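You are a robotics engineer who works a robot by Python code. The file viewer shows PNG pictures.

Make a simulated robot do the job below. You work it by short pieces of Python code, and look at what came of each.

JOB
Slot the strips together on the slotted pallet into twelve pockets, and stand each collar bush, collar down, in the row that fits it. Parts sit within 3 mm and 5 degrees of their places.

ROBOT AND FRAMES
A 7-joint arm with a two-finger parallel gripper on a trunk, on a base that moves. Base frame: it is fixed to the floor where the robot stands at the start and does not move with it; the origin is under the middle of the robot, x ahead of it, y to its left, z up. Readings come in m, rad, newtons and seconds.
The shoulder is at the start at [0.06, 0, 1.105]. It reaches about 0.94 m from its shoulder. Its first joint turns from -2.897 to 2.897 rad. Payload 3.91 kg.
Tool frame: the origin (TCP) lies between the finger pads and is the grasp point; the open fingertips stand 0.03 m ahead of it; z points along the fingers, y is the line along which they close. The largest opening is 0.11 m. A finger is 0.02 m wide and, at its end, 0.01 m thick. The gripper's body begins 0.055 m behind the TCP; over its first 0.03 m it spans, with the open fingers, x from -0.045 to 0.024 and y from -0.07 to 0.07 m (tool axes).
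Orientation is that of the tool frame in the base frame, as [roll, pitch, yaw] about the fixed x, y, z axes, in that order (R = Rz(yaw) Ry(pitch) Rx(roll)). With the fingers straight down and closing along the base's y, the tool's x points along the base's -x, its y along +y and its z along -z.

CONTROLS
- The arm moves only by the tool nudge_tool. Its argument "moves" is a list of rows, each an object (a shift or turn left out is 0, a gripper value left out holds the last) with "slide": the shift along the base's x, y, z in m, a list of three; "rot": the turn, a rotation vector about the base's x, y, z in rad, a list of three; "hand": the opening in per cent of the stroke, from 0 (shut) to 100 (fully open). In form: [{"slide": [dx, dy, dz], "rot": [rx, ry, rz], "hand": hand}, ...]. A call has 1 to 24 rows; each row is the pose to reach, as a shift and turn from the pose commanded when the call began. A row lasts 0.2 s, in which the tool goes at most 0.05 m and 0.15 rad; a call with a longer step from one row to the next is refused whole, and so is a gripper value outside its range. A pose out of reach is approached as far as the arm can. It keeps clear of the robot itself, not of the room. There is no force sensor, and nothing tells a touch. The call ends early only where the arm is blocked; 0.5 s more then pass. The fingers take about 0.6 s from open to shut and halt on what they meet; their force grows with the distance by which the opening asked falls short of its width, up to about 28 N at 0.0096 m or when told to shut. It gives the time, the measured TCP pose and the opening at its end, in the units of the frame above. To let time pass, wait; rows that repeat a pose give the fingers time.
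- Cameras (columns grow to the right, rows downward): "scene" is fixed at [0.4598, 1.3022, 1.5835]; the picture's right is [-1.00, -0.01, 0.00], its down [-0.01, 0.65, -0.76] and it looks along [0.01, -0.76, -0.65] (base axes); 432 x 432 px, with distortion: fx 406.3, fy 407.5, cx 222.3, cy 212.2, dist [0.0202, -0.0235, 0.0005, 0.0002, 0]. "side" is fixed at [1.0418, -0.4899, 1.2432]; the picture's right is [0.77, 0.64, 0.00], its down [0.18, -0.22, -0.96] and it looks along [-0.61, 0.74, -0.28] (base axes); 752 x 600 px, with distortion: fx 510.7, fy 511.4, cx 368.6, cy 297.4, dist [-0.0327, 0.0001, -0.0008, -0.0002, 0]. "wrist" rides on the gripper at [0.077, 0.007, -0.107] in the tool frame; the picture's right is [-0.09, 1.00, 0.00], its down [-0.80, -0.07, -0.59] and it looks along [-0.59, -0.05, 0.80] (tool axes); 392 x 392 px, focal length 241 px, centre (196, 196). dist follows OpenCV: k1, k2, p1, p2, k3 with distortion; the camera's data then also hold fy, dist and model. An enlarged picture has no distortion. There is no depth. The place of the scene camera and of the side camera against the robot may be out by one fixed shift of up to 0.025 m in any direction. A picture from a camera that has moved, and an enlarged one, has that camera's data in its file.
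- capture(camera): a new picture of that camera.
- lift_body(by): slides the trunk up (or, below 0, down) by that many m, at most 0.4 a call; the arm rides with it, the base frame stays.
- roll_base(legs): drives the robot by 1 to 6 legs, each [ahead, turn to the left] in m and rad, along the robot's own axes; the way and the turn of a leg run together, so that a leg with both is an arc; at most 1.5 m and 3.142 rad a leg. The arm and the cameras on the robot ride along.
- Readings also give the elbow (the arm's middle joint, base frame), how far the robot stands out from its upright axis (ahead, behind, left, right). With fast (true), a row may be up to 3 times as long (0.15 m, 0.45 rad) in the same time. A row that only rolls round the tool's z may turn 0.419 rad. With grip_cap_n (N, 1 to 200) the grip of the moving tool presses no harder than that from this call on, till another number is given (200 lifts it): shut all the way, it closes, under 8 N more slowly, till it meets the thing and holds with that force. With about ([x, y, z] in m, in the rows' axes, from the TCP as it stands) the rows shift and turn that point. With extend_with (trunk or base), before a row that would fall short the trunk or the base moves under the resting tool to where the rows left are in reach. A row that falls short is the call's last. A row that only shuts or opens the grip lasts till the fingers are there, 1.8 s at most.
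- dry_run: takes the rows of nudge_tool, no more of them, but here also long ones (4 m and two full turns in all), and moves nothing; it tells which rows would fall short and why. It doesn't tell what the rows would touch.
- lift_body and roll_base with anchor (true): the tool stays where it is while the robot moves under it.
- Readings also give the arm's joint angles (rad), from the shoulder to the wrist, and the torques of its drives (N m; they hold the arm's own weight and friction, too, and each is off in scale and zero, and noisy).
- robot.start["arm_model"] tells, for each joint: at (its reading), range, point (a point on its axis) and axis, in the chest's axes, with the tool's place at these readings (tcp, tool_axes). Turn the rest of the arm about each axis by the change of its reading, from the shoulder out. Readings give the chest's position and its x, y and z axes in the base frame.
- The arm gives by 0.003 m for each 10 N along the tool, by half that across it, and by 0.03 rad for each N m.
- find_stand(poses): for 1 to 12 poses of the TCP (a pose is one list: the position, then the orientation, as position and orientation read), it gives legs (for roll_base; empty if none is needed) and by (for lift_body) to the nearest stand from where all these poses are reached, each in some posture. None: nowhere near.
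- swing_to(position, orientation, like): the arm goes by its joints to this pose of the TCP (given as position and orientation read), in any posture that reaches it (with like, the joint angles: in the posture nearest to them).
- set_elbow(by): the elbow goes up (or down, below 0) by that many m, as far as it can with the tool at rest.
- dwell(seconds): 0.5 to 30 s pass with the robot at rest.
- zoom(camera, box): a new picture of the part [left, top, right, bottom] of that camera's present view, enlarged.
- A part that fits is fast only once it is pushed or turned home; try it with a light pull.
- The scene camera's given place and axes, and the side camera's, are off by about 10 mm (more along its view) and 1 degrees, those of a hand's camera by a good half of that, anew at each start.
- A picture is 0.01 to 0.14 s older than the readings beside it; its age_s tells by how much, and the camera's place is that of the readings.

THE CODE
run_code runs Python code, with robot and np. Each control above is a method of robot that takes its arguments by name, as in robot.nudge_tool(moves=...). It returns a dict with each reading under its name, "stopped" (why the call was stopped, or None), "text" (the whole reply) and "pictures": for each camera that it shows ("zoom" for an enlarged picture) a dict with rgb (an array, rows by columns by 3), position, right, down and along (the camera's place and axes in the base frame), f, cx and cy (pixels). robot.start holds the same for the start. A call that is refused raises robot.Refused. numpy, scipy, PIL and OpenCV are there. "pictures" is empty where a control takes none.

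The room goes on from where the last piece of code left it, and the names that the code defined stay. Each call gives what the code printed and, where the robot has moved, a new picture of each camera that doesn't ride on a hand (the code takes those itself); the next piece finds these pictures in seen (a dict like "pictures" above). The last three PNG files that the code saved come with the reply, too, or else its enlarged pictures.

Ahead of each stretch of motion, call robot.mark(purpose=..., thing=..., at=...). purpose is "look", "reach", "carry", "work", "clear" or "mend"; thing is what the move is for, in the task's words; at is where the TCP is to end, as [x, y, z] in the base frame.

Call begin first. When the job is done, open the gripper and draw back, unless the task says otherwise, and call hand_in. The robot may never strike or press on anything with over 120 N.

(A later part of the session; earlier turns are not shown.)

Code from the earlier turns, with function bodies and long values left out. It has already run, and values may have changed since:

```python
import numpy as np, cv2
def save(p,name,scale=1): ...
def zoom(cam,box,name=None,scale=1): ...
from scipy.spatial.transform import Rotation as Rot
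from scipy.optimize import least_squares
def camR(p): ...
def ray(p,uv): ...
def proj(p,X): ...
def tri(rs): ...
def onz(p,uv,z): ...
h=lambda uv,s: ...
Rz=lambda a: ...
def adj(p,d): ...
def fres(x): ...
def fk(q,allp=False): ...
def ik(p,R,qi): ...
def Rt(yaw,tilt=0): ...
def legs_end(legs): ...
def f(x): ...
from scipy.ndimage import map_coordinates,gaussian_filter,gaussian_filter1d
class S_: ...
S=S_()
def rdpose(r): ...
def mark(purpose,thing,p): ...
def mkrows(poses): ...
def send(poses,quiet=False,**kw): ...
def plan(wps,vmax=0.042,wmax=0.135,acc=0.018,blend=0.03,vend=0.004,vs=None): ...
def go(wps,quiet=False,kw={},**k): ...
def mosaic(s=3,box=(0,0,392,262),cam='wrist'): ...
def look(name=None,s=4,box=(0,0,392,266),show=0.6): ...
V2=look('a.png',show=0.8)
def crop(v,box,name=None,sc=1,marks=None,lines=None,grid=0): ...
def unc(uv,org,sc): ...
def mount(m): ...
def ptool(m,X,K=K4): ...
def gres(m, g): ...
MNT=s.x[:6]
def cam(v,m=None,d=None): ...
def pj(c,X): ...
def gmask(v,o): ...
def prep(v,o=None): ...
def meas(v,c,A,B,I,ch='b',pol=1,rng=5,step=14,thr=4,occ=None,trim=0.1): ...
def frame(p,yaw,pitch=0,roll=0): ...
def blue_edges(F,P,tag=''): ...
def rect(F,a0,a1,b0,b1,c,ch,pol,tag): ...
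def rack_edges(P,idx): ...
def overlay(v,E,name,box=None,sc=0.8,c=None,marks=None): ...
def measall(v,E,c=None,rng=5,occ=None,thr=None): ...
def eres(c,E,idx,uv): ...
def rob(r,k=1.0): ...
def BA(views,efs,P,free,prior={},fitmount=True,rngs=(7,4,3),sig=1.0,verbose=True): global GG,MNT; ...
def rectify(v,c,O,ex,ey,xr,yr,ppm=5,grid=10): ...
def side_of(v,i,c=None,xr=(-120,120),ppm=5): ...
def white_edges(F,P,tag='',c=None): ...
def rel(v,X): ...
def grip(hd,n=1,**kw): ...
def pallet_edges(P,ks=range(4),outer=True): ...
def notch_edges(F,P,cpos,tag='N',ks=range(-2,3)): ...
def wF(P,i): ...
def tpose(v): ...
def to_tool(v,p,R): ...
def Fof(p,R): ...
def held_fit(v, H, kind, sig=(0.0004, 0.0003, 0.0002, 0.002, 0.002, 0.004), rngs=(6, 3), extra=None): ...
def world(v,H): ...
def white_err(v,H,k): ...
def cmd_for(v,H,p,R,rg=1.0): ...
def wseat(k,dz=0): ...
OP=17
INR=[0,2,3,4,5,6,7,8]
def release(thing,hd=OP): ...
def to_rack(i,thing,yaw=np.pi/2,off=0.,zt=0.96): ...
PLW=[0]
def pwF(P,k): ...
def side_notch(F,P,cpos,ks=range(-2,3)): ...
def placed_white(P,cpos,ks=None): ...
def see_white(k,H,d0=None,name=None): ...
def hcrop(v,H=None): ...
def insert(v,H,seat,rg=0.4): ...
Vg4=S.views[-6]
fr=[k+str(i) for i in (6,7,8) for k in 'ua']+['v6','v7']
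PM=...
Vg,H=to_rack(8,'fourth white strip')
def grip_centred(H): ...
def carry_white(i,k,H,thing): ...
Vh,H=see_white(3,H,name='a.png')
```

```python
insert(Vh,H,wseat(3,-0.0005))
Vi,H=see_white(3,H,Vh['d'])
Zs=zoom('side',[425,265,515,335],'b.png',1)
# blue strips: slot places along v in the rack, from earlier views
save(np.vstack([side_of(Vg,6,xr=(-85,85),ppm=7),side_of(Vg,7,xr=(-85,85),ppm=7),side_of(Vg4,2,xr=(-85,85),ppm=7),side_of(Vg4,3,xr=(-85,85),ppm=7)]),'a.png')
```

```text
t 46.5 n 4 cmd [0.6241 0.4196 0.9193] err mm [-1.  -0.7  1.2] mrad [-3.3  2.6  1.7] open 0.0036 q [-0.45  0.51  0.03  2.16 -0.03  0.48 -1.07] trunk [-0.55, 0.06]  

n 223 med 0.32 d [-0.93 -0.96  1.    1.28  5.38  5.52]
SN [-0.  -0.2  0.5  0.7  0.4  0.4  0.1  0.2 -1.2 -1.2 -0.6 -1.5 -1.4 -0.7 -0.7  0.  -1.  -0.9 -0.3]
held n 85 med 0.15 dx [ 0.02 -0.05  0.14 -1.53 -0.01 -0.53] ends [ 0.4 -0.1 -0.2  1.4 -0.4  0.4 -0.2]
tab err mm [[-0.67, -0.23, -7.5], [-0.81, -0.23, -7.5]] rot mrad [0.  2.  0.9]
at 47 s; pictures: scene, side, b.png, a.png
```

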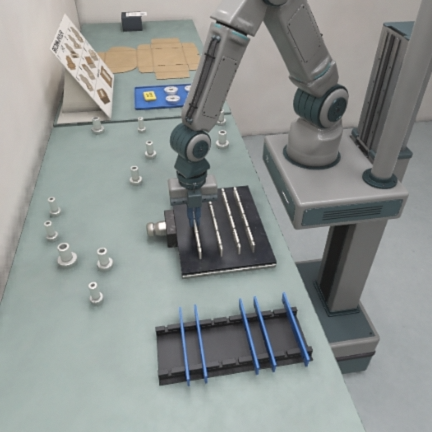

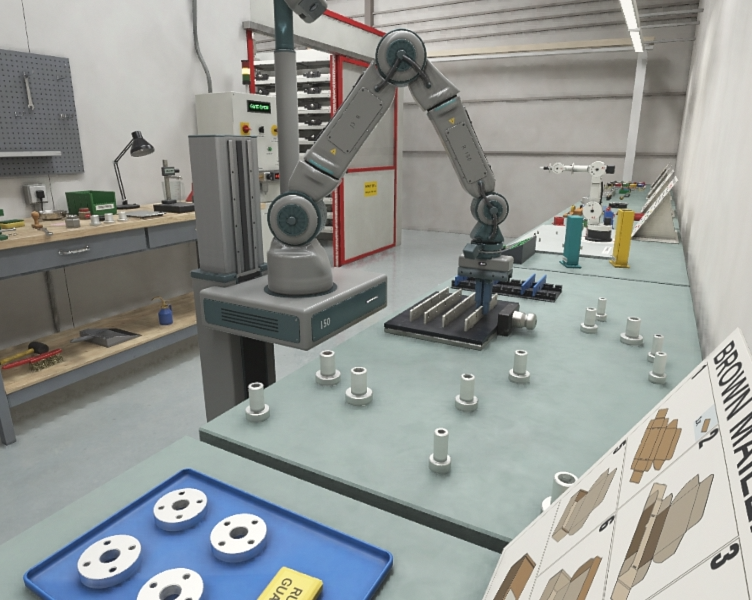

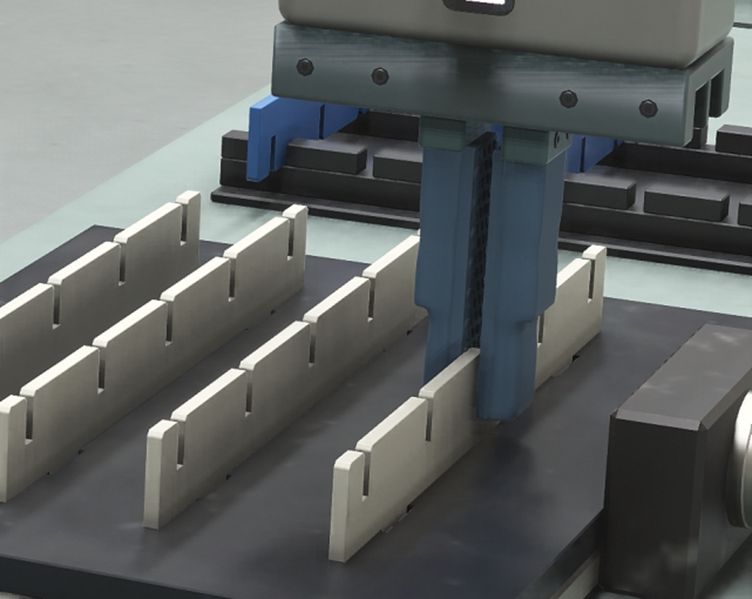

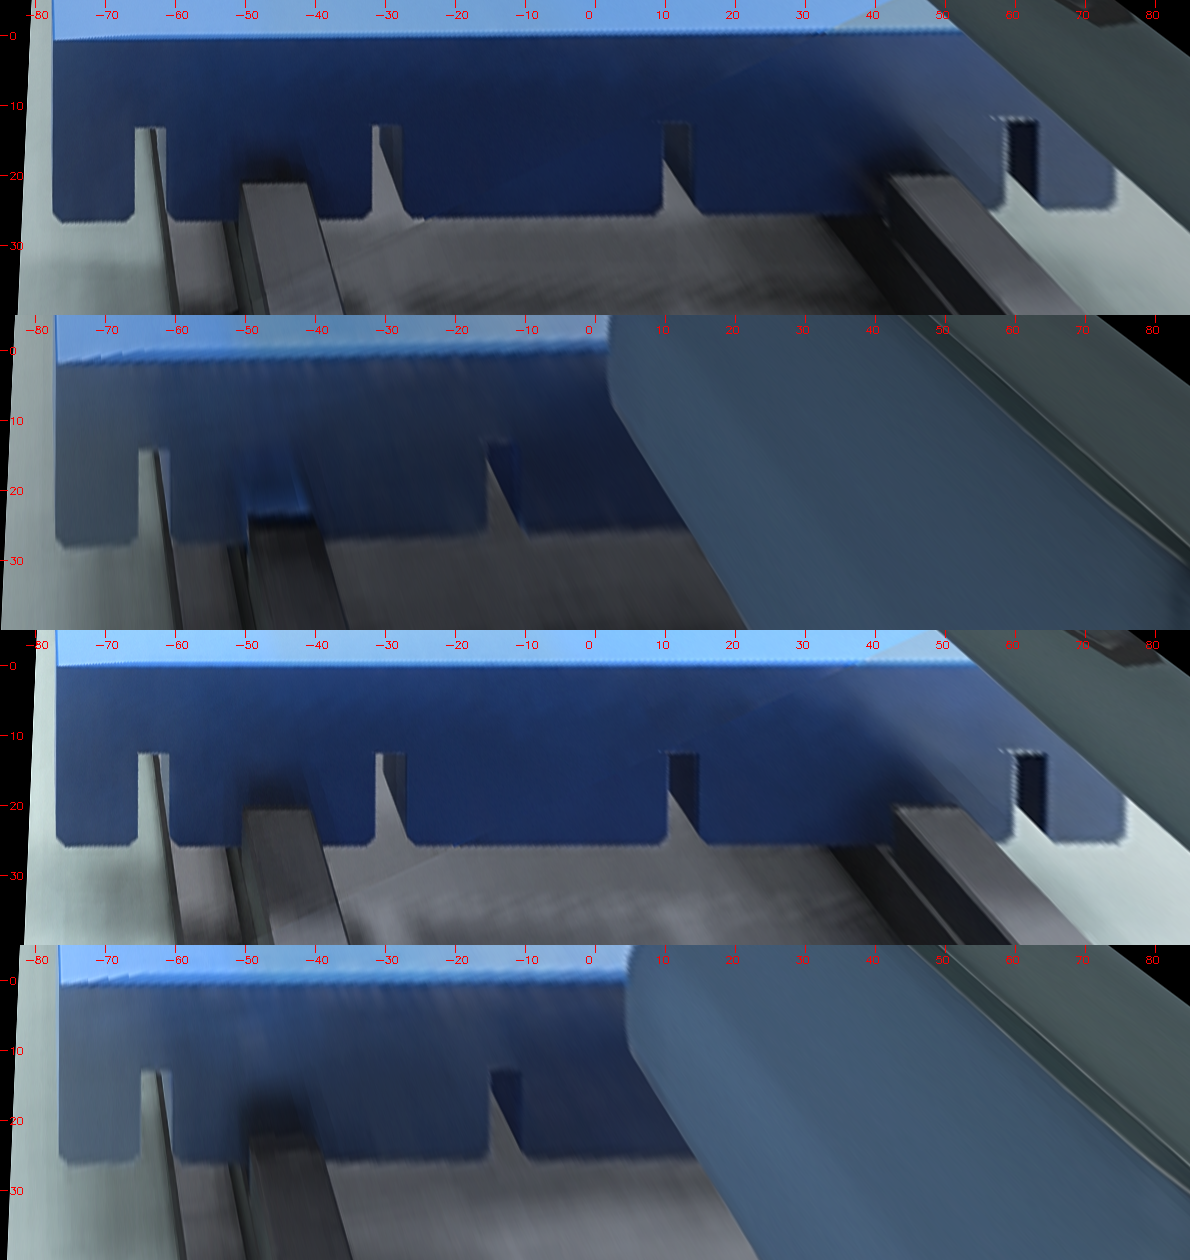

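```python
PLW.append(3)
for i in (0,2,3,6,7): PM['v%d'%i]=0.7490
release('fourth white strip')
Vg,H=to_rack(6,'first blue strip',np.pi/2,-0.008)
E=rack_edges(PM,INR)
a=overlay(Vg,E,'a.png',sc=0.6)
save(np.hstack([crop(Vg,(690,80,830,200),sc=4),overlay(Vg,E,None,(690,80,830,200),4)]),'b.png')
```

```text
t 50.3 n 14 cmd [0.6519 0.7412 0.9119] err mm [0.7 0.  1.2] mrad [-4.   1.6 -3.8] open 0.0183 q [-0.88  0.98  0.06  1.2  -0.06  0.96 -0.63] trunk [-0.55, 0.06]  

n 141 med 0.37 d [ 0.29 -0.41 -0.27 -1.55  5.71  3.51]
H [-8.2322 -0.0262 12.7171]
at 50 s; pictures: scene, side, a.png, b.png
```

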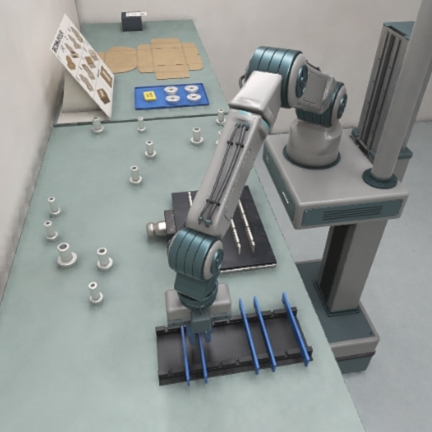

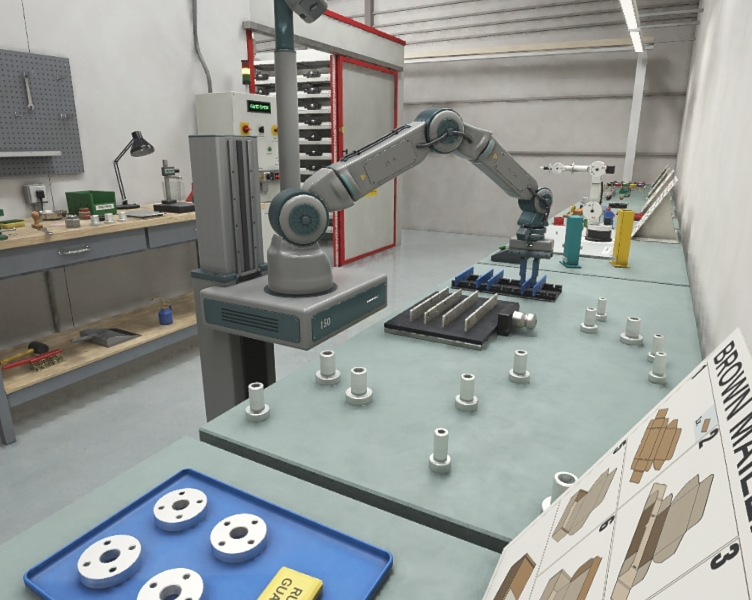

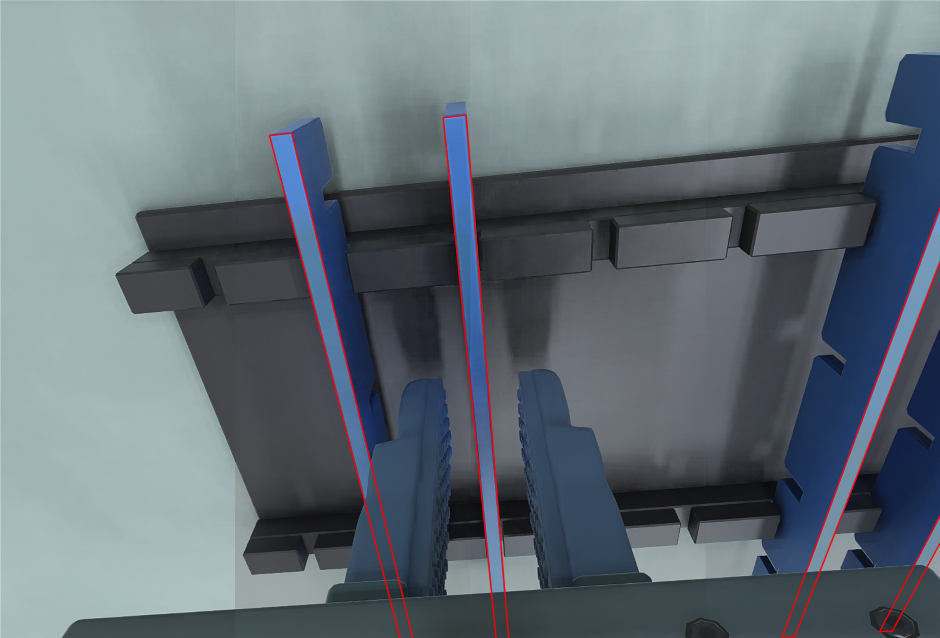

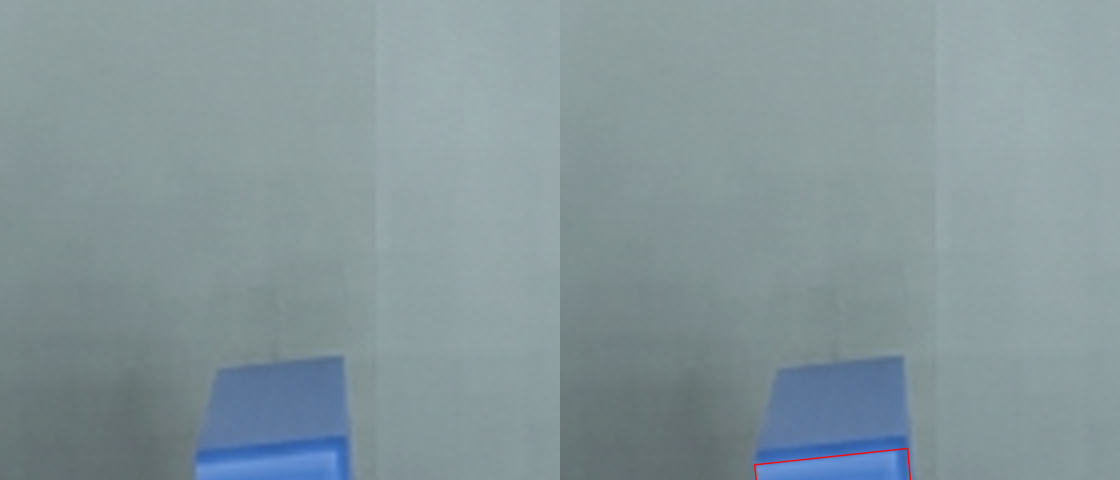

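```python
def prep(v,o=None):
    im=v['rgb'].astype(np.float32)
    v['ch']={'b':gaussian_filter(im[...,2],0.7),'g':gaussian_filter(im.mean(2),0.7),'r':gaussian_filter(im[...,0],0.7),'d':gaussian_filter(im[...,2]-im[...,0],0.7)}
    v['mask']=gmask(v,v['rd']['opening'] if o is None else o) if 'cp' in v else np.zeros(im.shape[:2],np.uint8)
def blue_edges(F,P,tag='',cpos=None):
    t,L=P['tb']/2,P['Lb']/2;E=[]
    for s in(-1,1):
        E.append((F(s*t,-L),F(s*t,L),F(0,0),'b',1,tag+'L'))
        if cpos is not None:
            al=(cpos-F(0,s*L))@(F(0,s)-F(0,0));z=-0.0248 if al>0 else 0
            if al>0.002 or al<-0.002: E.append((F(-t*.9,s*L,z),F(t*.9,s*L,z),F(0,0,z),'d',1,'E'))
    return E
def rack_edges(P,idx,cpos=None):
    E=[]
    for i in idx: E+=blue_edges(frame([P['u%d'%i],P['v%d'%i],P['zb']],P['a%d'%i]),P,'B',cpos)
    return E
def held_fit(v,H,kind='B',sig=(.0005,.001,.0004,.002,.002,.004),rngs=(10,4)):
    tp,tR=tpose(v);c=cam(v);x=np.zeros(6)
    def pose(x): return H[0]+H[1]@x[:3],H[1]@Rot.from_rotvec(x[3:]).as_matrix()
    def ef(x):
        p,R=pose(x);return blue_edges(Fof(tp+tR@p,tR@R),PM,'',c['position'])
    for rng in rngs:
        E=ef(x);i1,u1=measall(v,E,c,rng);w=np.array([3. if E[j][5]=='E' else 1. for j in i1])
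        s=least_squares(lambda x:np.r_[w*rob(eres(c,ef(x),i1,u1),max(.7,rng/3)),x/np.array(sig)],x,x_scale=1e-3);x=s.x
    r=eres(c,ef(x),i1,u1);print('held n',len(r),'med',np.round(np.median(np.abs(r)),2),'dx',np.round(x*1e3,2),'ends',np.round(r[[E[j][5]=='E' for j in i1]],1))
    return pose(x)
prep(Vg);H=held_fit(Vg,H);print(H[0])
PLB=[]
def bseat(j,sgn,dz=0):
    # sgn=+1: strip's +b (rack +v) points to +u
    Fp=frame([PM['pu'],PM['pv'],PM['pz']],PM['pyaw'])
    du=np.mean([PM['wu%d'%k] for k in range(4)])+np.mean([PM['s%d'%k] for k in range(4)])-np.mean([-.0632,-.0292,.0132,.0632]);dv=np.mean([PM['wv%d'%k] for k in range(4)])
    return Fp(du,j*PM['pitch']+dv,PM['hw']+dz),Rz(PM['pyaw']-sgn*np.pi/2)
def carry_blue(i,j,sgn,H,thing,bias=(0.0003,0.0005,-0.0005)):
    grip_centred(H);INR.remove(i);g=S.p.copy()
    H=(np.array([H[0][0],0.0001,H[0][2]]),H[1])
    p,_=bseat(j,sgn,0.031);R=Rt(PM['pyaw']-0.003);hov=p-R@H[0]+bias
    mark('carry',thing,hov-[0,0,0.031])
    go([([g[0],g[1],0.972],S.R,0),([hov[0],hov[1],0.975],R,0),(hov,R,0)],vs=[0.02,None,0.018],blend=0.016)
    return H
H=carry_blue(6,-2,1,H,'first blue strip')
Vh=look();prep(Vh);Vh['d']=np.zeros(6);cp=cam(Vh)['position']
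_=overlay(Vh,pallet_edges(PM,[])+placed_white(PM,cp),'a.png',sc=0.8)
```

```text
held n 64 med 0.59 dx [-0.05 -0.31 -0.04 -0.1   0.    0.12] ends [ 0. -0.]
[-0.0079  0.      0.0128]
t 54.9 n 18 cmd [0.5528 0.3201 0.9504] err mm [ 0.5 -2.4 -0.4] mrad [2.6 1.  4.8] open 0.0033 q [-0.61  0.28 -0.35  2.48  0.24  0.41  0.05] trunk [-0.55, 0.06]
at 55 s; pictures: scene, side, a.png
```

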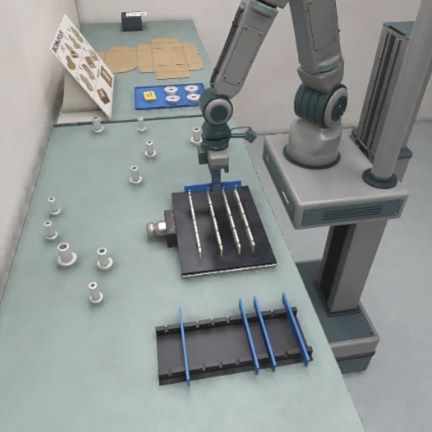

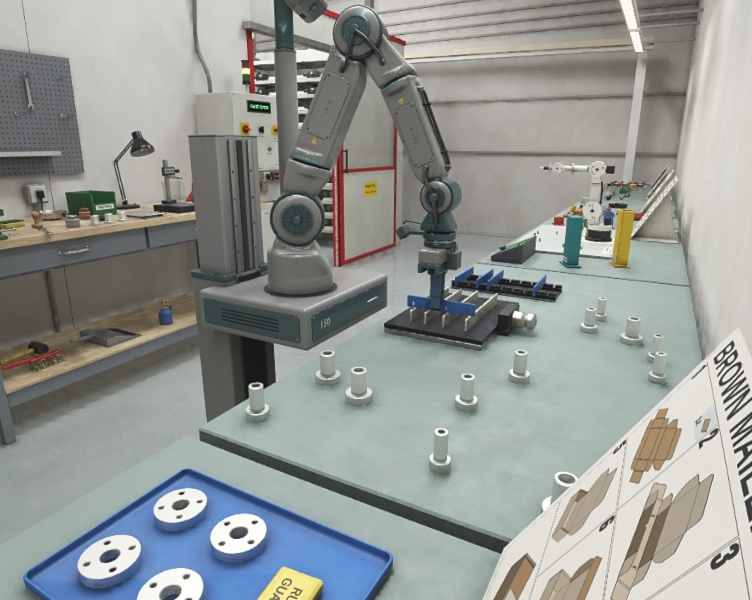

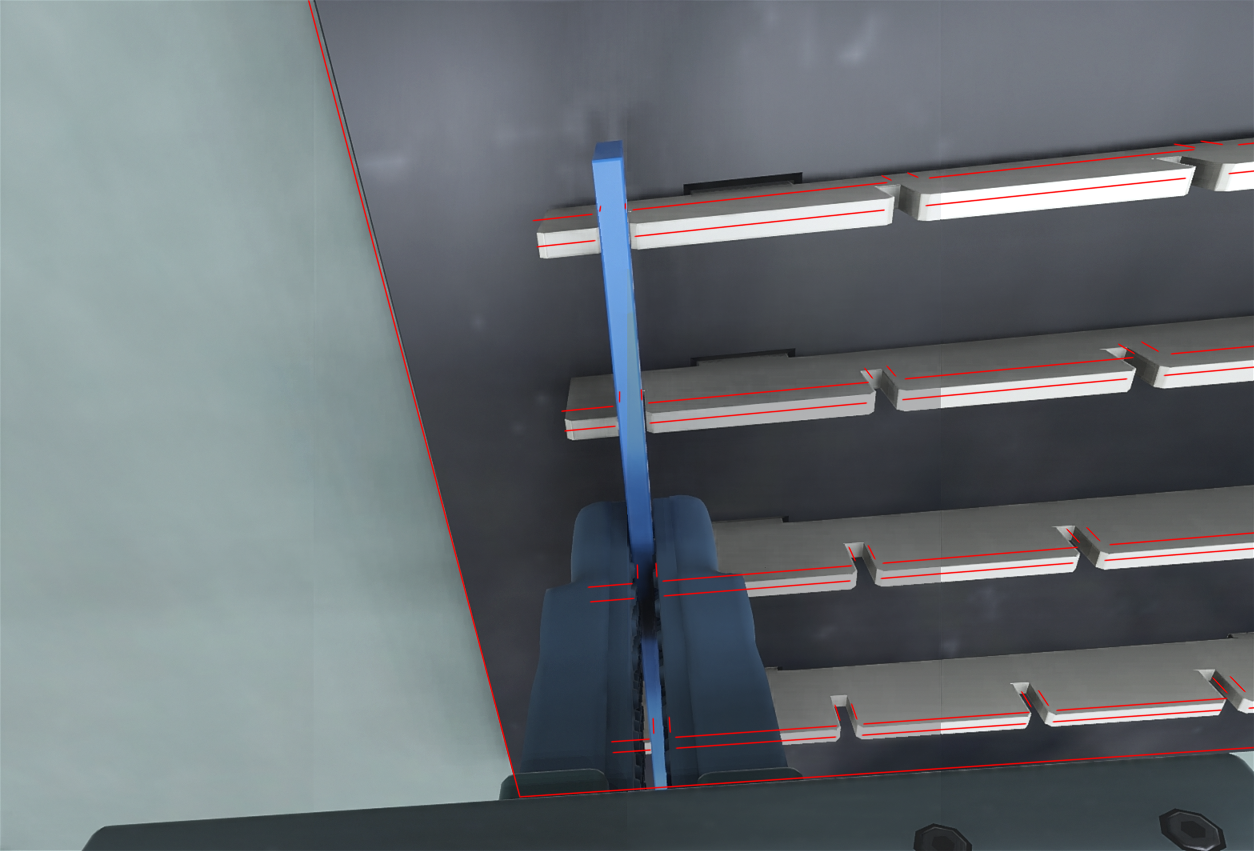

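```python
def mask_held(v,H):
    K=dict(f=v['f'],cx=v['cx'],cy=v['cy'])
    P=ptool(MNT,[H[0]+H[1]@[a,b,c] for a in(-.0028,.0028) for b in(-.078,.078) for c in(0,-.026)],K)
    m=v['mask'].copy();cv2.fillConvexPoly(m,cv2.convexHull(np.round(P).astype(np.int32)),1);return m
def pbF(P,j): return frame(frame([P['pu'],P['pv'],P['pz']],P['pyaw'])(P['bu%d'%j],j*P['pitch']+P['bv%d'%j],P['hw']),P['pyaw']+np.pi/2)
for j in range(-2,3): PM['bu%d'%j]=0.;PM['bv%d'%j]=0.
def grid_edges(P,cp):
    E=rect(frame([P['pu'],P['pv'],P['pz']],P['pyaw']),-P['PW']/2,P['PW']/2,-P['PL']/2,P['PL']/2,0,'g',-1,'pal')
    for k in range(4):
        F=pwF(P,k);E+=white_edges(F,P,'pw')+side_notch(F,P,cp,[j for j in range(-2,3) if j not in PLB])
    for j in PLB: E+=blue_edges(pbF(P,j),P,'pb')
    return E
m0=Vh['mask'];Vh['mask']=mask_held(Vh,H);Vh['d']=np.array([-0.002,-0.001,0,0,0,0]);Vh['sig']=np.array([.0015]*3+[.003]*3)
BA([Vh],[lambda P:grid_edges(P,cp)],PM,[],fitmount=False,rngs=(10,5,3))
fr=[k+str(i) for i in range(4) for k in('wu','wv','wa')]+['PL'];pri={k:(0,.0003 if k[1]!='a' else .002) for k in fr};pri['PL']=(.3,.0005)
P2=BA([Vh],[lambda P:grid_edges(P,cp)],PM,fr,pri,fitmount=False,rngs=(4,3))
E=grid_edges(P2,cp);i,u=BA.Ms[0];r=eres(cam(Vh),E,i,u);print('SN',np.round(r[[E[j][5]=='SN' for j in i]],1))
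_=overlay(Vh,E,'a.png',(600,150,1568,980),sc=1.2,marks=u[[E[j][5]=='SN' for j in i]])
Vh['mask']=m0;H=held_fit(Vh,H)
def blue_err(v,H,j,sgn):
    p,R=world(v,H);ps,Rs=bseat(j,sgn)
    e=np.array([p+R@[0,s*sgn*.0632,-.026]-(ps+Rs@[0,s*sgn*.0632,0]) for s in(-1,1)])
    print('slot err mm',np.round(e*1e3,2).tolist(),'rot mrad',np.round(Rot.from_matrix(R@Rs.T).as_rotvec()*1e3,1));return e
blue_err(Vh,H,-2,1);P1=PM;PM=P2;blue_err(Vh,H,-2,1);PM=P1
```

```text
n 367 med 0.19 d [-2.38 -0.82 -0.19  4.55 -7.99  6.41]
wu0=0.26(0.17) wv0=-0.09(0.22) wa0=-0.79(0.77) wu1=0.27(0.16) wv1=0.15(0.19) wa1=-0.20(0.86) wu2=0.15(0.15) wv2=0.13(0.17) wa2=0.38(1.20) wu3=-0.61(0.19) wv3=0.03(0.18) wa3=0.46(1.47) PL=300.28(0.39)
n 373 med 0.2 d [-1.97 -0.56  0.16  1.35  0.74  4.75]
SN [-1.3 -0.   0.4 -0.1 -1.6  0.2  0.6  0.3  0.  -0.2  0.4  0.2  0.  -0.2  0.2 -0.   0.2 -0.2]
held n 26 med 0.52 dx [-0.04  0.68  0.16 -0.14 -0.01  0.24] ends [-0.  0.]
slot err mm [[-0.98, -0.12, 4.78], [-0.98, -0.04, 4.85]] rot mrad [-4.4 -0.5  0.6]
slot err mm [[-1.0, -0.17, 4.78], [-1.0, -0.09, 4.85]] rot mrad [-4.4 -0.5  0.6]
at 55 s; pictures: a.png
```

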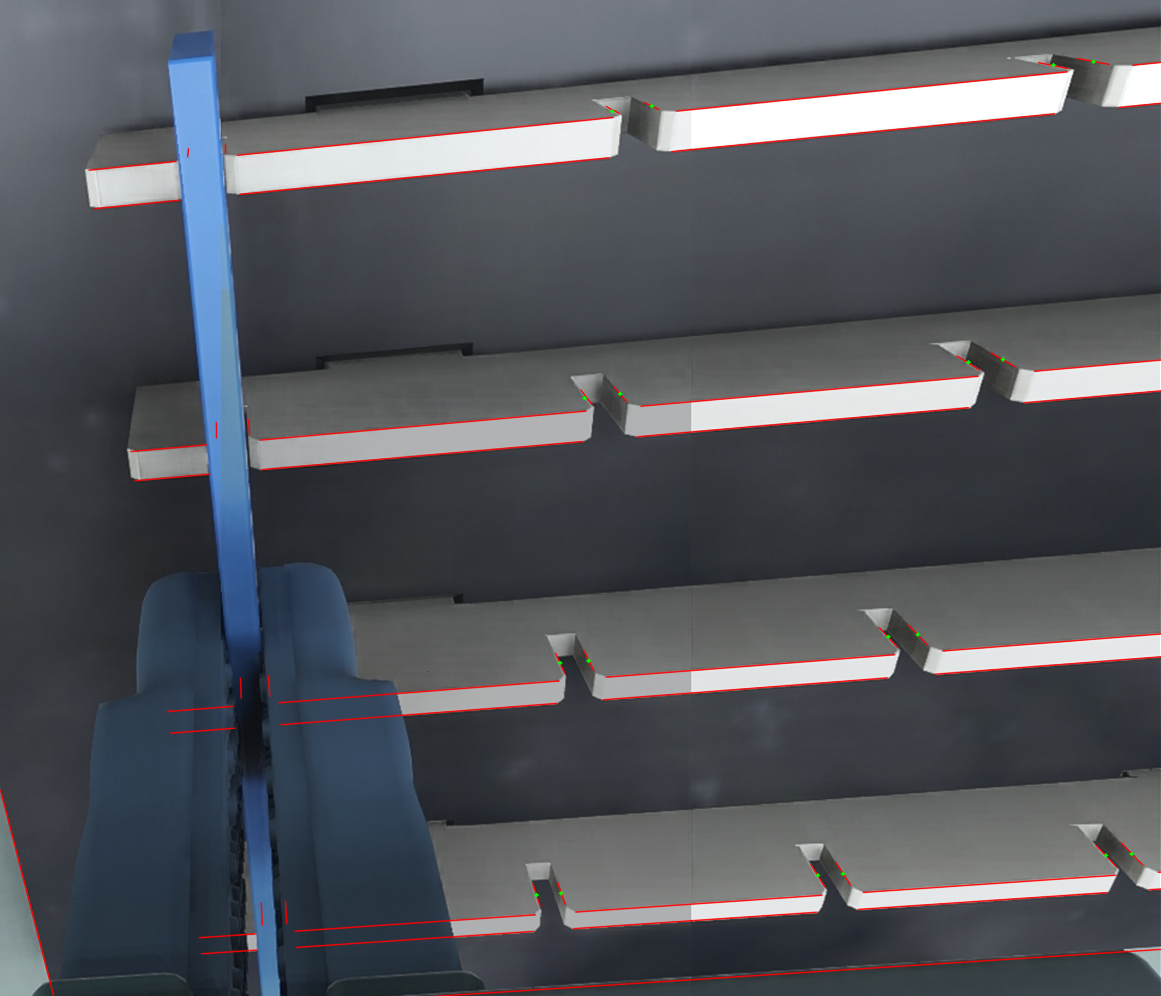

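```python
PM=P2
def bseat(j,sgn,dz=0):
    Fp=frame([PM['pu'],PM['pv'],PM['pz']],PM['pyaw'])
    du=np.mean([PM['wu%d'%k]+PM['s%d'%k] for k in range(4)])-np.mean([-.063,-.029,.013,.063]);dv=np.mean([PM['wv%d'%k] for k in range(4)])
    return Fp(du,j*PM['pitch']+dv,PM['hw']+dz),Rz(PM['pyaw']-sgn*np.pi/2)
def see_blue(j,sgn,H,d0=None,name=None,fitw=False):
    global PM
    v=look();prep(v);v['d']=np.array([-0.002,-0.0006,0,0,0,0.004]) if d0 is None else d0.copy();v['sig']=np.array([.0015]*3+[.003]*3);cp=cam(v)['position']
    H=held_fit(v,H)
    m0=v['mask'];v['mask']=mask_held(v,H)
    BA([v],[lambda P:grid_edges(P,cp)],PM,[],fitmount=False,rngs=(12,6,3))
    if fitw:
        fr=[k+str(i) for i in range(4) for k in('wu','wv','wa')]+['bv%d'%j for j in PLB];pri={k:(PM[k]*0.7,.0003 if k[1]!='a' else .002) for k in fr}
        PM=BA([v],[lambda P:grid_edges(P,cp)],PM,fr,pri,fitmount=False,rngs=(4,3))
    E=grid_edges(PM,cp);i,u=BA.Ms[0];r=eres(cam(v),E,i,u);print('SN',np.round(r[[E[j][5]=='SN' for j in i]],1))
    v['mask']=m0;blue_err(v,H,j,sgn)
    if name: p,R=world(v,H);overlay(v,E+blue_edges(Fof(p,R),PM,'',cp),name,sc=0.6)
    return v,H
blue_err(Vh,H,-2,1)
insert(Vh,H,bseat(-2,1,0.016))
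Vm,H=see_blue(-2,1,H,Vh['d'])
Zs=zoom('side',[400,275,480,340],'b.png',1)
```

```text
slot err mm [[-1.0, -0.17, 4.78], [-1.0, -0.09, 4.85]] rot mrad [-4.4 -0.5  0.6]
t 56.1 n 4 cmd [0.5538 0.3201 0.9355] err mm [ 0.2 -0.9 -0.3] mrad [0.8 0.8 5. ] open 0.0033 q [-0.57  0.32 -0.31  2.48  0.28  0.37  0.01] trunk [-0.55, 0.06]  
held n 26 med 0.45 dx [ 0.04 -0.01  0.19 -0.23 -0.01 -0.78] ends [ 0. -0.]

n 349 med 0.17 d [-0.44 -0.39  0.55  0.41 -1.53  5.45]
SN [-0.4  0.9 -0.8 -2.1 -0.   0.6  0.5  0.2 -0.3 -0.4  0.2  0.  -0.2  0.2  0. ]
slot err mm [[1.61, 0.01, -9.54], [1.61, 0.05, -9.24]] rot mrad [-3.6 -2.4  0.3]
at 56 s; pictures: scene, side, b.png
```

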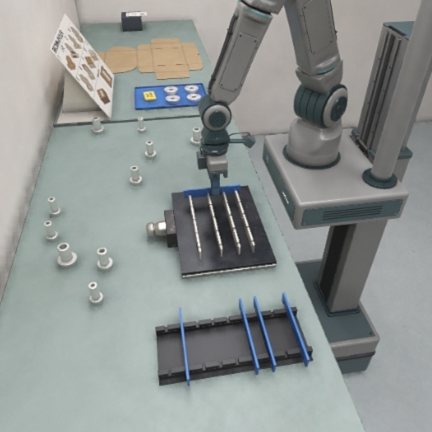

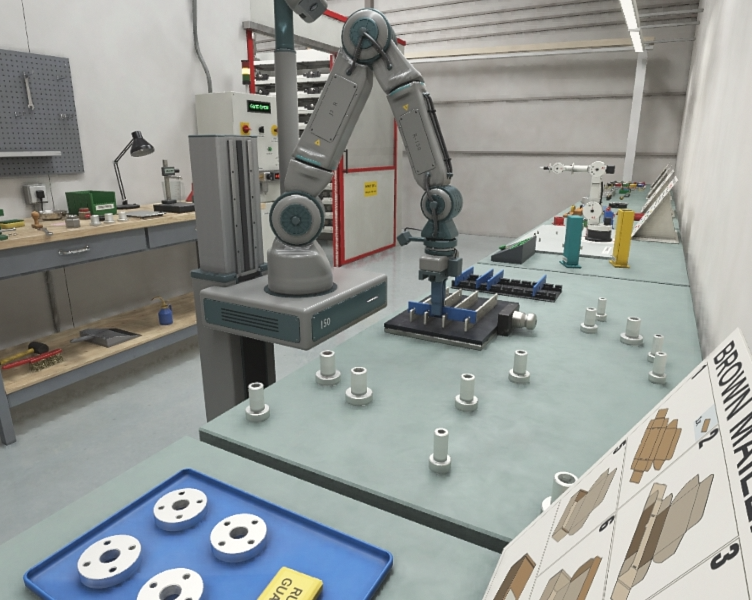

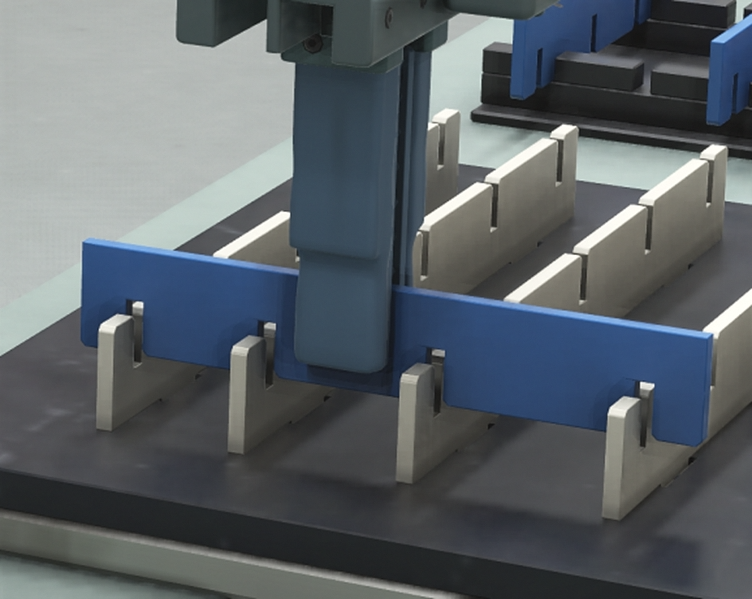

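```python
cp=cam(Vm)['position'];p,R=world(Vm,H)
E=grid_edges(PM,cp)+blue_edges(Fof(p,R),PM,'',cp)
a=overlay(Vm,E,None,(620,140,1000,620),2);cp=cam(Vh)['position'];p,R=world(Vh,H)
b=overlay(Vh,grid_edges(PM,cp)+blue_edges(Fof(p,R),PM,'',cp),None,(620,140,1000,620),2)
save(np.hstack([b,a]),'a.png')
Zs=zoom('side',[435,300,480,335],'b.png',1.3)
for cp_,cR_,r in S.log[-3:]: print(r['joint angles'],r['joint torques'],r['chest position'])
```

```text
[-0.885, 0.977, 0.054, 1.206, -0.056, 0.963, -0.628] [-0.05, -23.07, 0.41, -7.95, 0.01, 0.1, 0.03] [0.1522, 0.2645, 1.1052]
[-0.607, 0.279, -0.346, 2.475, 0.241, 0.414, 0.049] [-0.29, -10.73, -0.78, -4.38, -0.03, 0.01, 0.04] [0.1516, 0.2637, 1.1061]
[-0.572, 0.325, -0.311, 2.475, 0.281, 0.37, 0.009] [0.16, -11.31, -0.73, -3.88, 0.04, 0.15, -0.01] [0.1518, 0.2637, 1.1061]
at 56 s; pictures: a.png, b.png
```

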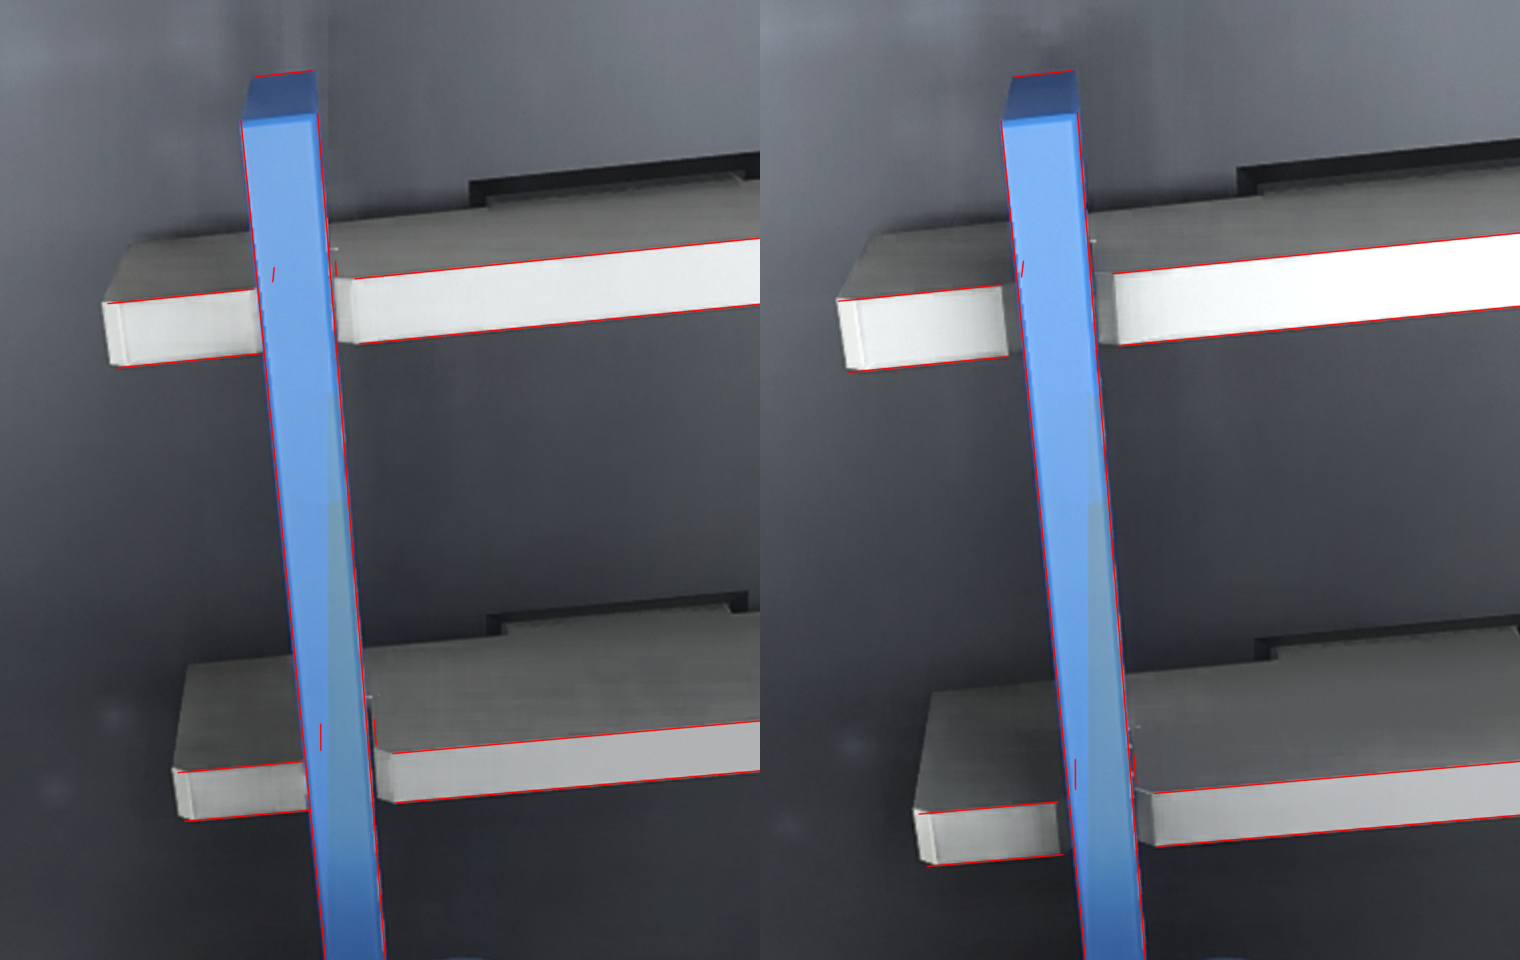

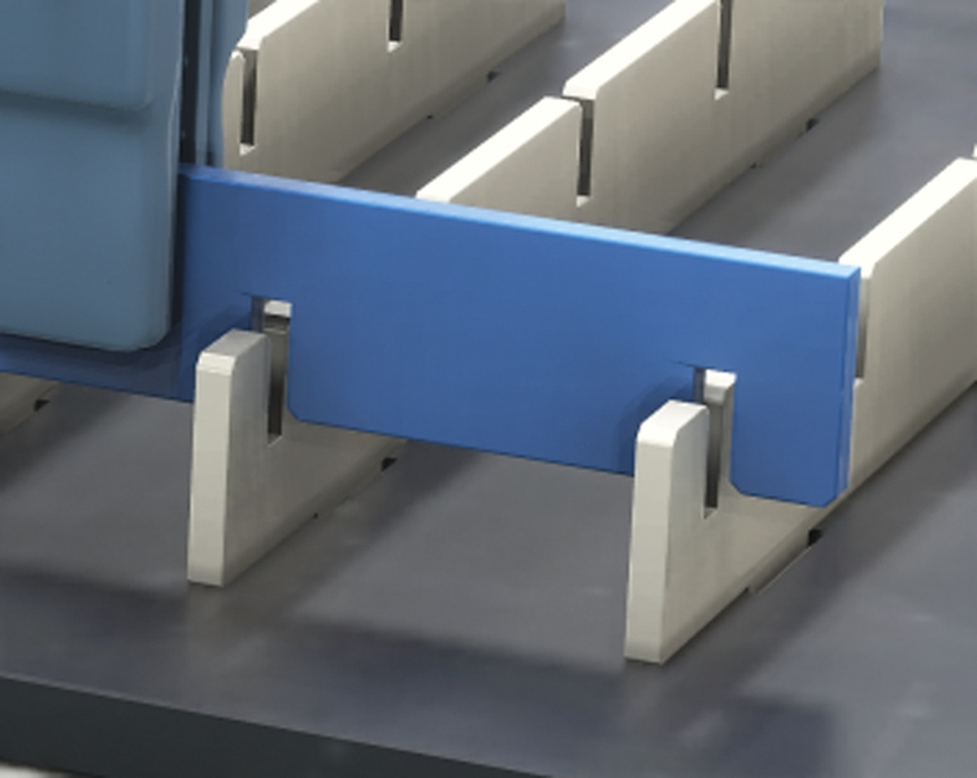

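```python
send([(S.p+[-0.0012,0,-0.002],S.R,0)])
Vm2,H=see_blue(-2,1,H,Vm['d'])
print(S.r['joint angles'],S.r['joint torques'])
Zs=zoom('side',[435,300,480,335],'b.png',1)
```

```text
t 56.6 n 1 cmd [0.5526 0.3201 0.9335] err mm [ 0.5 -1.5  2.4] mrad [ 0.8 -1.2  3. ] open 0.0033 q [-0.57  0.33 -0.31  2.48  0.28  0.36  0.01] trunk [-0.55, 0.06]  
held n 26 med 0.44 dx [ 0.01 -0.01  0.18 -0.22 -0.01 -0.3 ] ends [ 0. -0.]

n 320 med 0.19 d [-0.74 -0.26  1.2   0.12 -0.02  4.79]
SN [ 0.   1.2 -0.6 -1.9  0.5  0.7  0.8  0.5 -0.1 -0.1  0.4  0.2 -0.2  0.4  0.1]
slot err mm [[0.04, 0.18, -10.62], [0.04, 0.1, -10.54]] rot mrad [-3.9 -0.6 -0.6]
[-0.571, 0.328, -0.307, 2.478, 0.284, 0.363, 0.009] [-0.1, -10.52, -0.46, -3.78, 0.09, -0.03, 0.02]
at 57 s; pictures: scene, side, b.png
```

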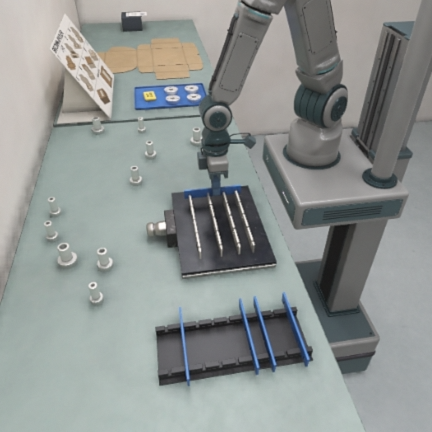

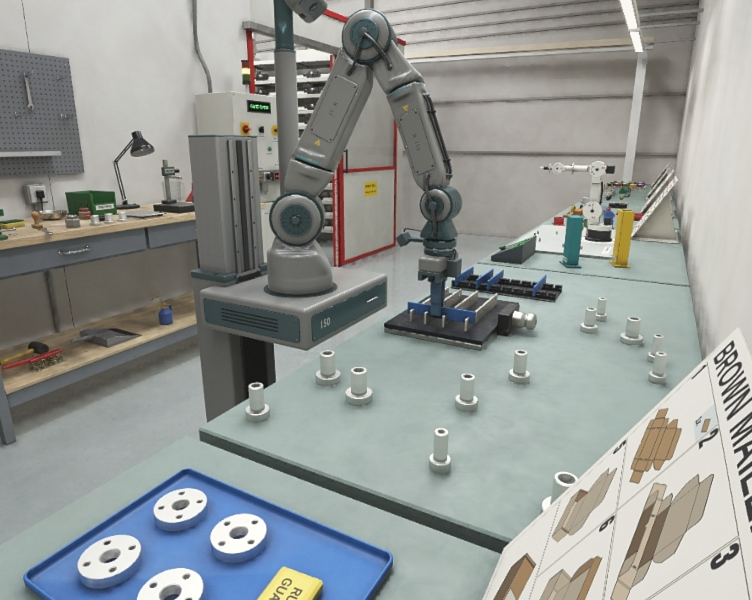

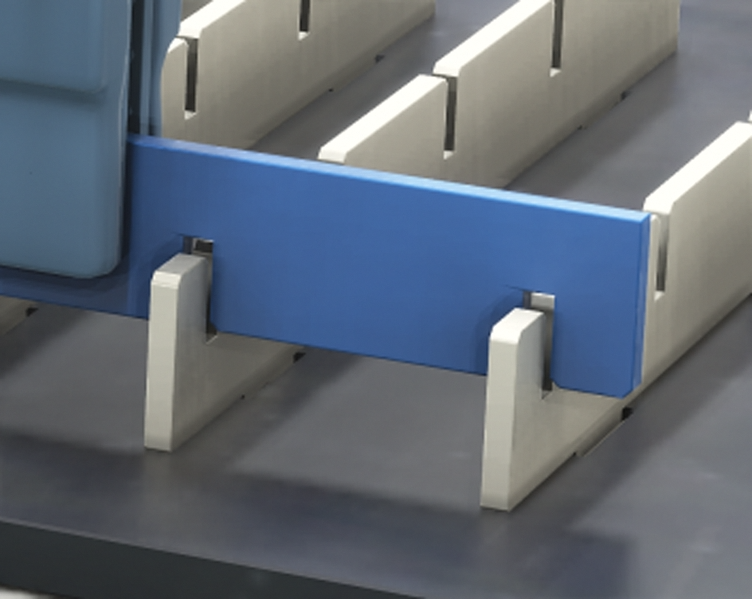

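```python
def push(v,H,seat,dxy=(0,0),n=4):
    p,R=cmd_for(v,H,*seat,rg=0.);z0=S.p[2];xy=S.p[:2]+dxy
    send([(np.r_[xy,z0+(p[2]-z0)*f],S.R,0) for f in np.linspace(0,1,n+1)[1:]])
push(Vm2,H,bseat(-2,1,-0.0003),(-0.0002,0))
Vi,H=see_blue(-2,1,H,Vm2['d'])
print(S.r['joint angles'],S.r['joint torques'])
Zs=zoom('side',[400,275,480,340],'b.png',1)
```

```text
t 57.6 n 4 cmd [0.5524 0.3201 0.9178] err mm [ 0.5 -2.1  1.4] mrad [-0.2  0.8  3. ] open 0.0033 q [-0.58  0.38 -0.31  2.48  0.37  0.32 -0.07] trunk [-0.55, 0.06]  
held n 26 med 0.3 dx [ 0.04 -0.01  0.11 -0.12 -0.01 -0.08] ends [ 0. -0.]

n 310 med 0.24 d [-0.86 -0.15  2.17 -2.6  -1.57  6.56]
SN [-1.1  0.5  0.1  0.   0.3  0.2 -0.1  0.3  0.3  0.5  0.4  0.3  0.3]
slot err mm [[-0.23, 0.05, -25.34], [-0.23, 0.19, -25.08]] rot mrad [-6.6 -2.1  1. ]
[-0.576, 0.375, -0.311, 2.484, 0.367, 0.321, -0.068] [-0.67, -9.15, 0.53, -3.86, 0.27, -0.09, 0.0]
at 58 s; pictures: scene, side, b.png
```

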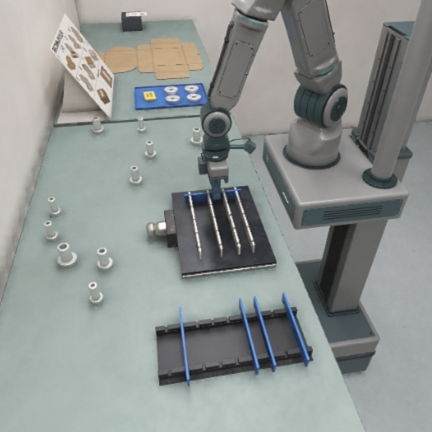

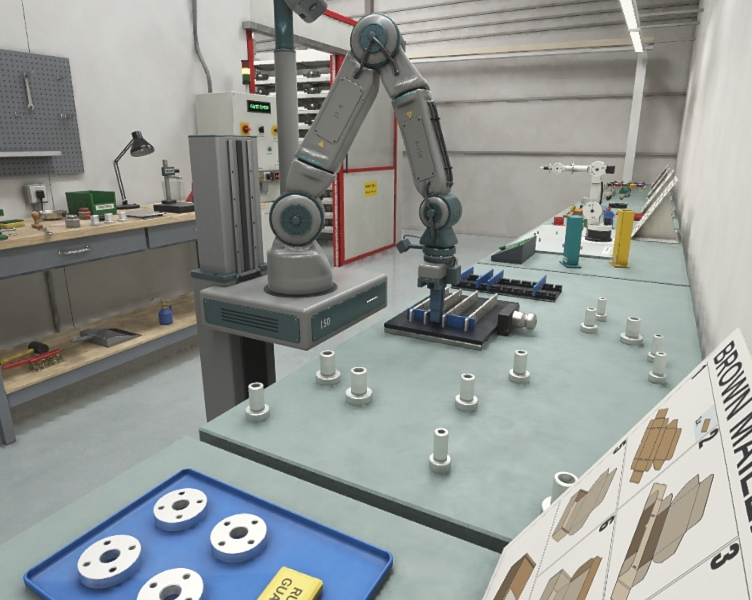

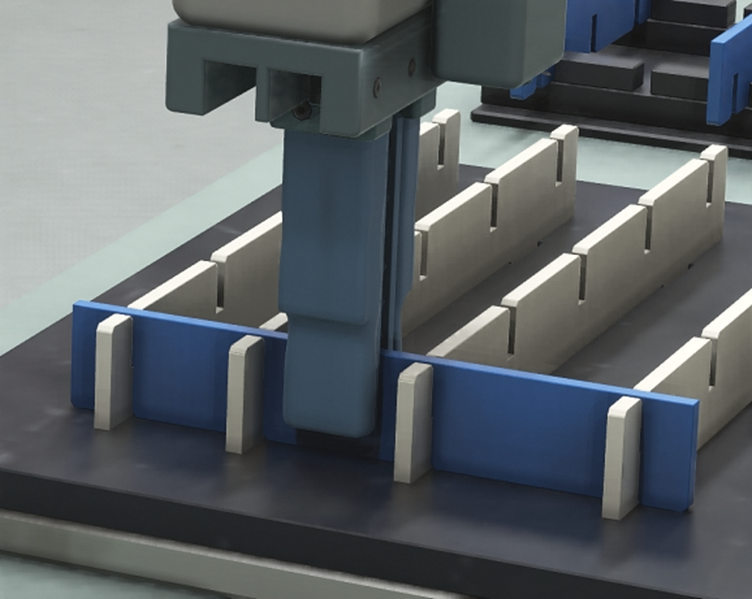

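```python
held_fit.__defaults__=('B',(.0005,.001,.00005,.0005,.002,.004),(10,4))
PLB.append(-2)
def to_rack(i,thing,sgn,zt=0.96):
    tgt=np.array([PM['u%d'%i]+0.0002,PM['v%d'%i]-0.008*sgn+0.0004,PM['zw']+0.013]);R=Rt(sgn*np.pi/2+PM['a%d'%i]-0.002)
    mark('reach',thing,tgt);p=S.p.copy()
    go([([p[0],p[1],zt],S.R,OP),([tgt[0],tgt[1],zt],R,OP),(tgt,R,OP)],vs=[0.025,None,0.02],blend=0.018)
    v=look();prep(v);v['d']=np.zeros(6);cp=cam(v)['position'];v['sig']=np.array([.001,.001,.0004,.003,.003,.003])
    BA([v],[lambda P:rack_edges(P,[j for j in INR if abs(j-i)<=4],cp)],PM,[],fitmount=False,rngs=(16,8,3))
    H=to_tool(v,[PM['u%d'%i],PM['v%d'%i],PM['zw']],Rz(PM['a%d'%i]));H=held_fit(v,H);print('H',H[0]*1e3)
    return v,H
release('first blue strip')
Vg,H=to_rack(2,'second blue strip',1)
assert abs(H[0][1])<0.002 and abs(H[0][0]+0.008)<0.003
H=carry_blue(2,-1,1,H,'second blue strip',bias=(0.0008,0.0004,-0.0005))
Vh,H=see_blue(-1,1,H,np.array([-0.001,-0.0004,0,0,0,0.004]),'a.png',fitw=True)
```

```text
t 62.3 n 18 cmd [0.5287 0.7414 0.9119] err mm [-0.8 -1.2  0.8] mrad [-3.  -1.6  1.1] open 0.0181 q [-1.04  0.82  0.07  1.54 -0.08  0.79 -0.44] trunk [-0.55, 0.06]  

n 162 med 0.22 d [-0.53 -0.67 -0.   -0.16  3.26  3.66]
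held n 64 med 0.58 dx [-0.03  0.01 -0.   -0.01  0.    0.  ] ends [ 0. -0.]
H [-8.2814 -0.3673 12.9958]
t 67.0 n 18 cmd [0.553  0.3699 0.9506] err mm [0.3 0.1 1.5] mrad [1.6 2.  4.8] open 0.0033 q [-0.77  0.31 -0.37  2.42  0.26  0.45  0.18] trunk [-0.55, 0.06]  
held n 26 med 0.55 dx [-0.01 -0.38  0.   -0.01 -0.01  0.2 ] ends [-0.  0.]

n 556 med 0.2 d [-0.92 -0.21  1.04  1.13 -0.49  7.21]
wu0=0.23(0.16) wv0=-0.07(0.21) wa0=-2.47(0.68) wu1=0.20(0.16) wv1=0.09(0.18) wa1=-1.80(0.74) wu2=0.10(0.15) wv2=0.11(0.16) wa2=-0.83(0.94) wu3=-0.44(0.18) wv3=0.07(0.18) wa3=2.02(1.20) bv-2=0.04(0.09)
n 555 med 0.21 d [-1.02 -0.22  1.01  1.41 -0.42  5.88]
SN [-0.5  0.3  0.4 -0.2 -1.5  0.2  0.4 -0.1  0.2 -0.1  0.1 -0.3  0.3  0.   0.3 -0.1  0.  -0.5]
slot err mm [[-0.59, 0.12, 5.48], [-0.59, 0.3, 5.55]] rot mrad [-1.9 -0.6  1.4]
at 67 s; pictures: scene, side, a.png
```

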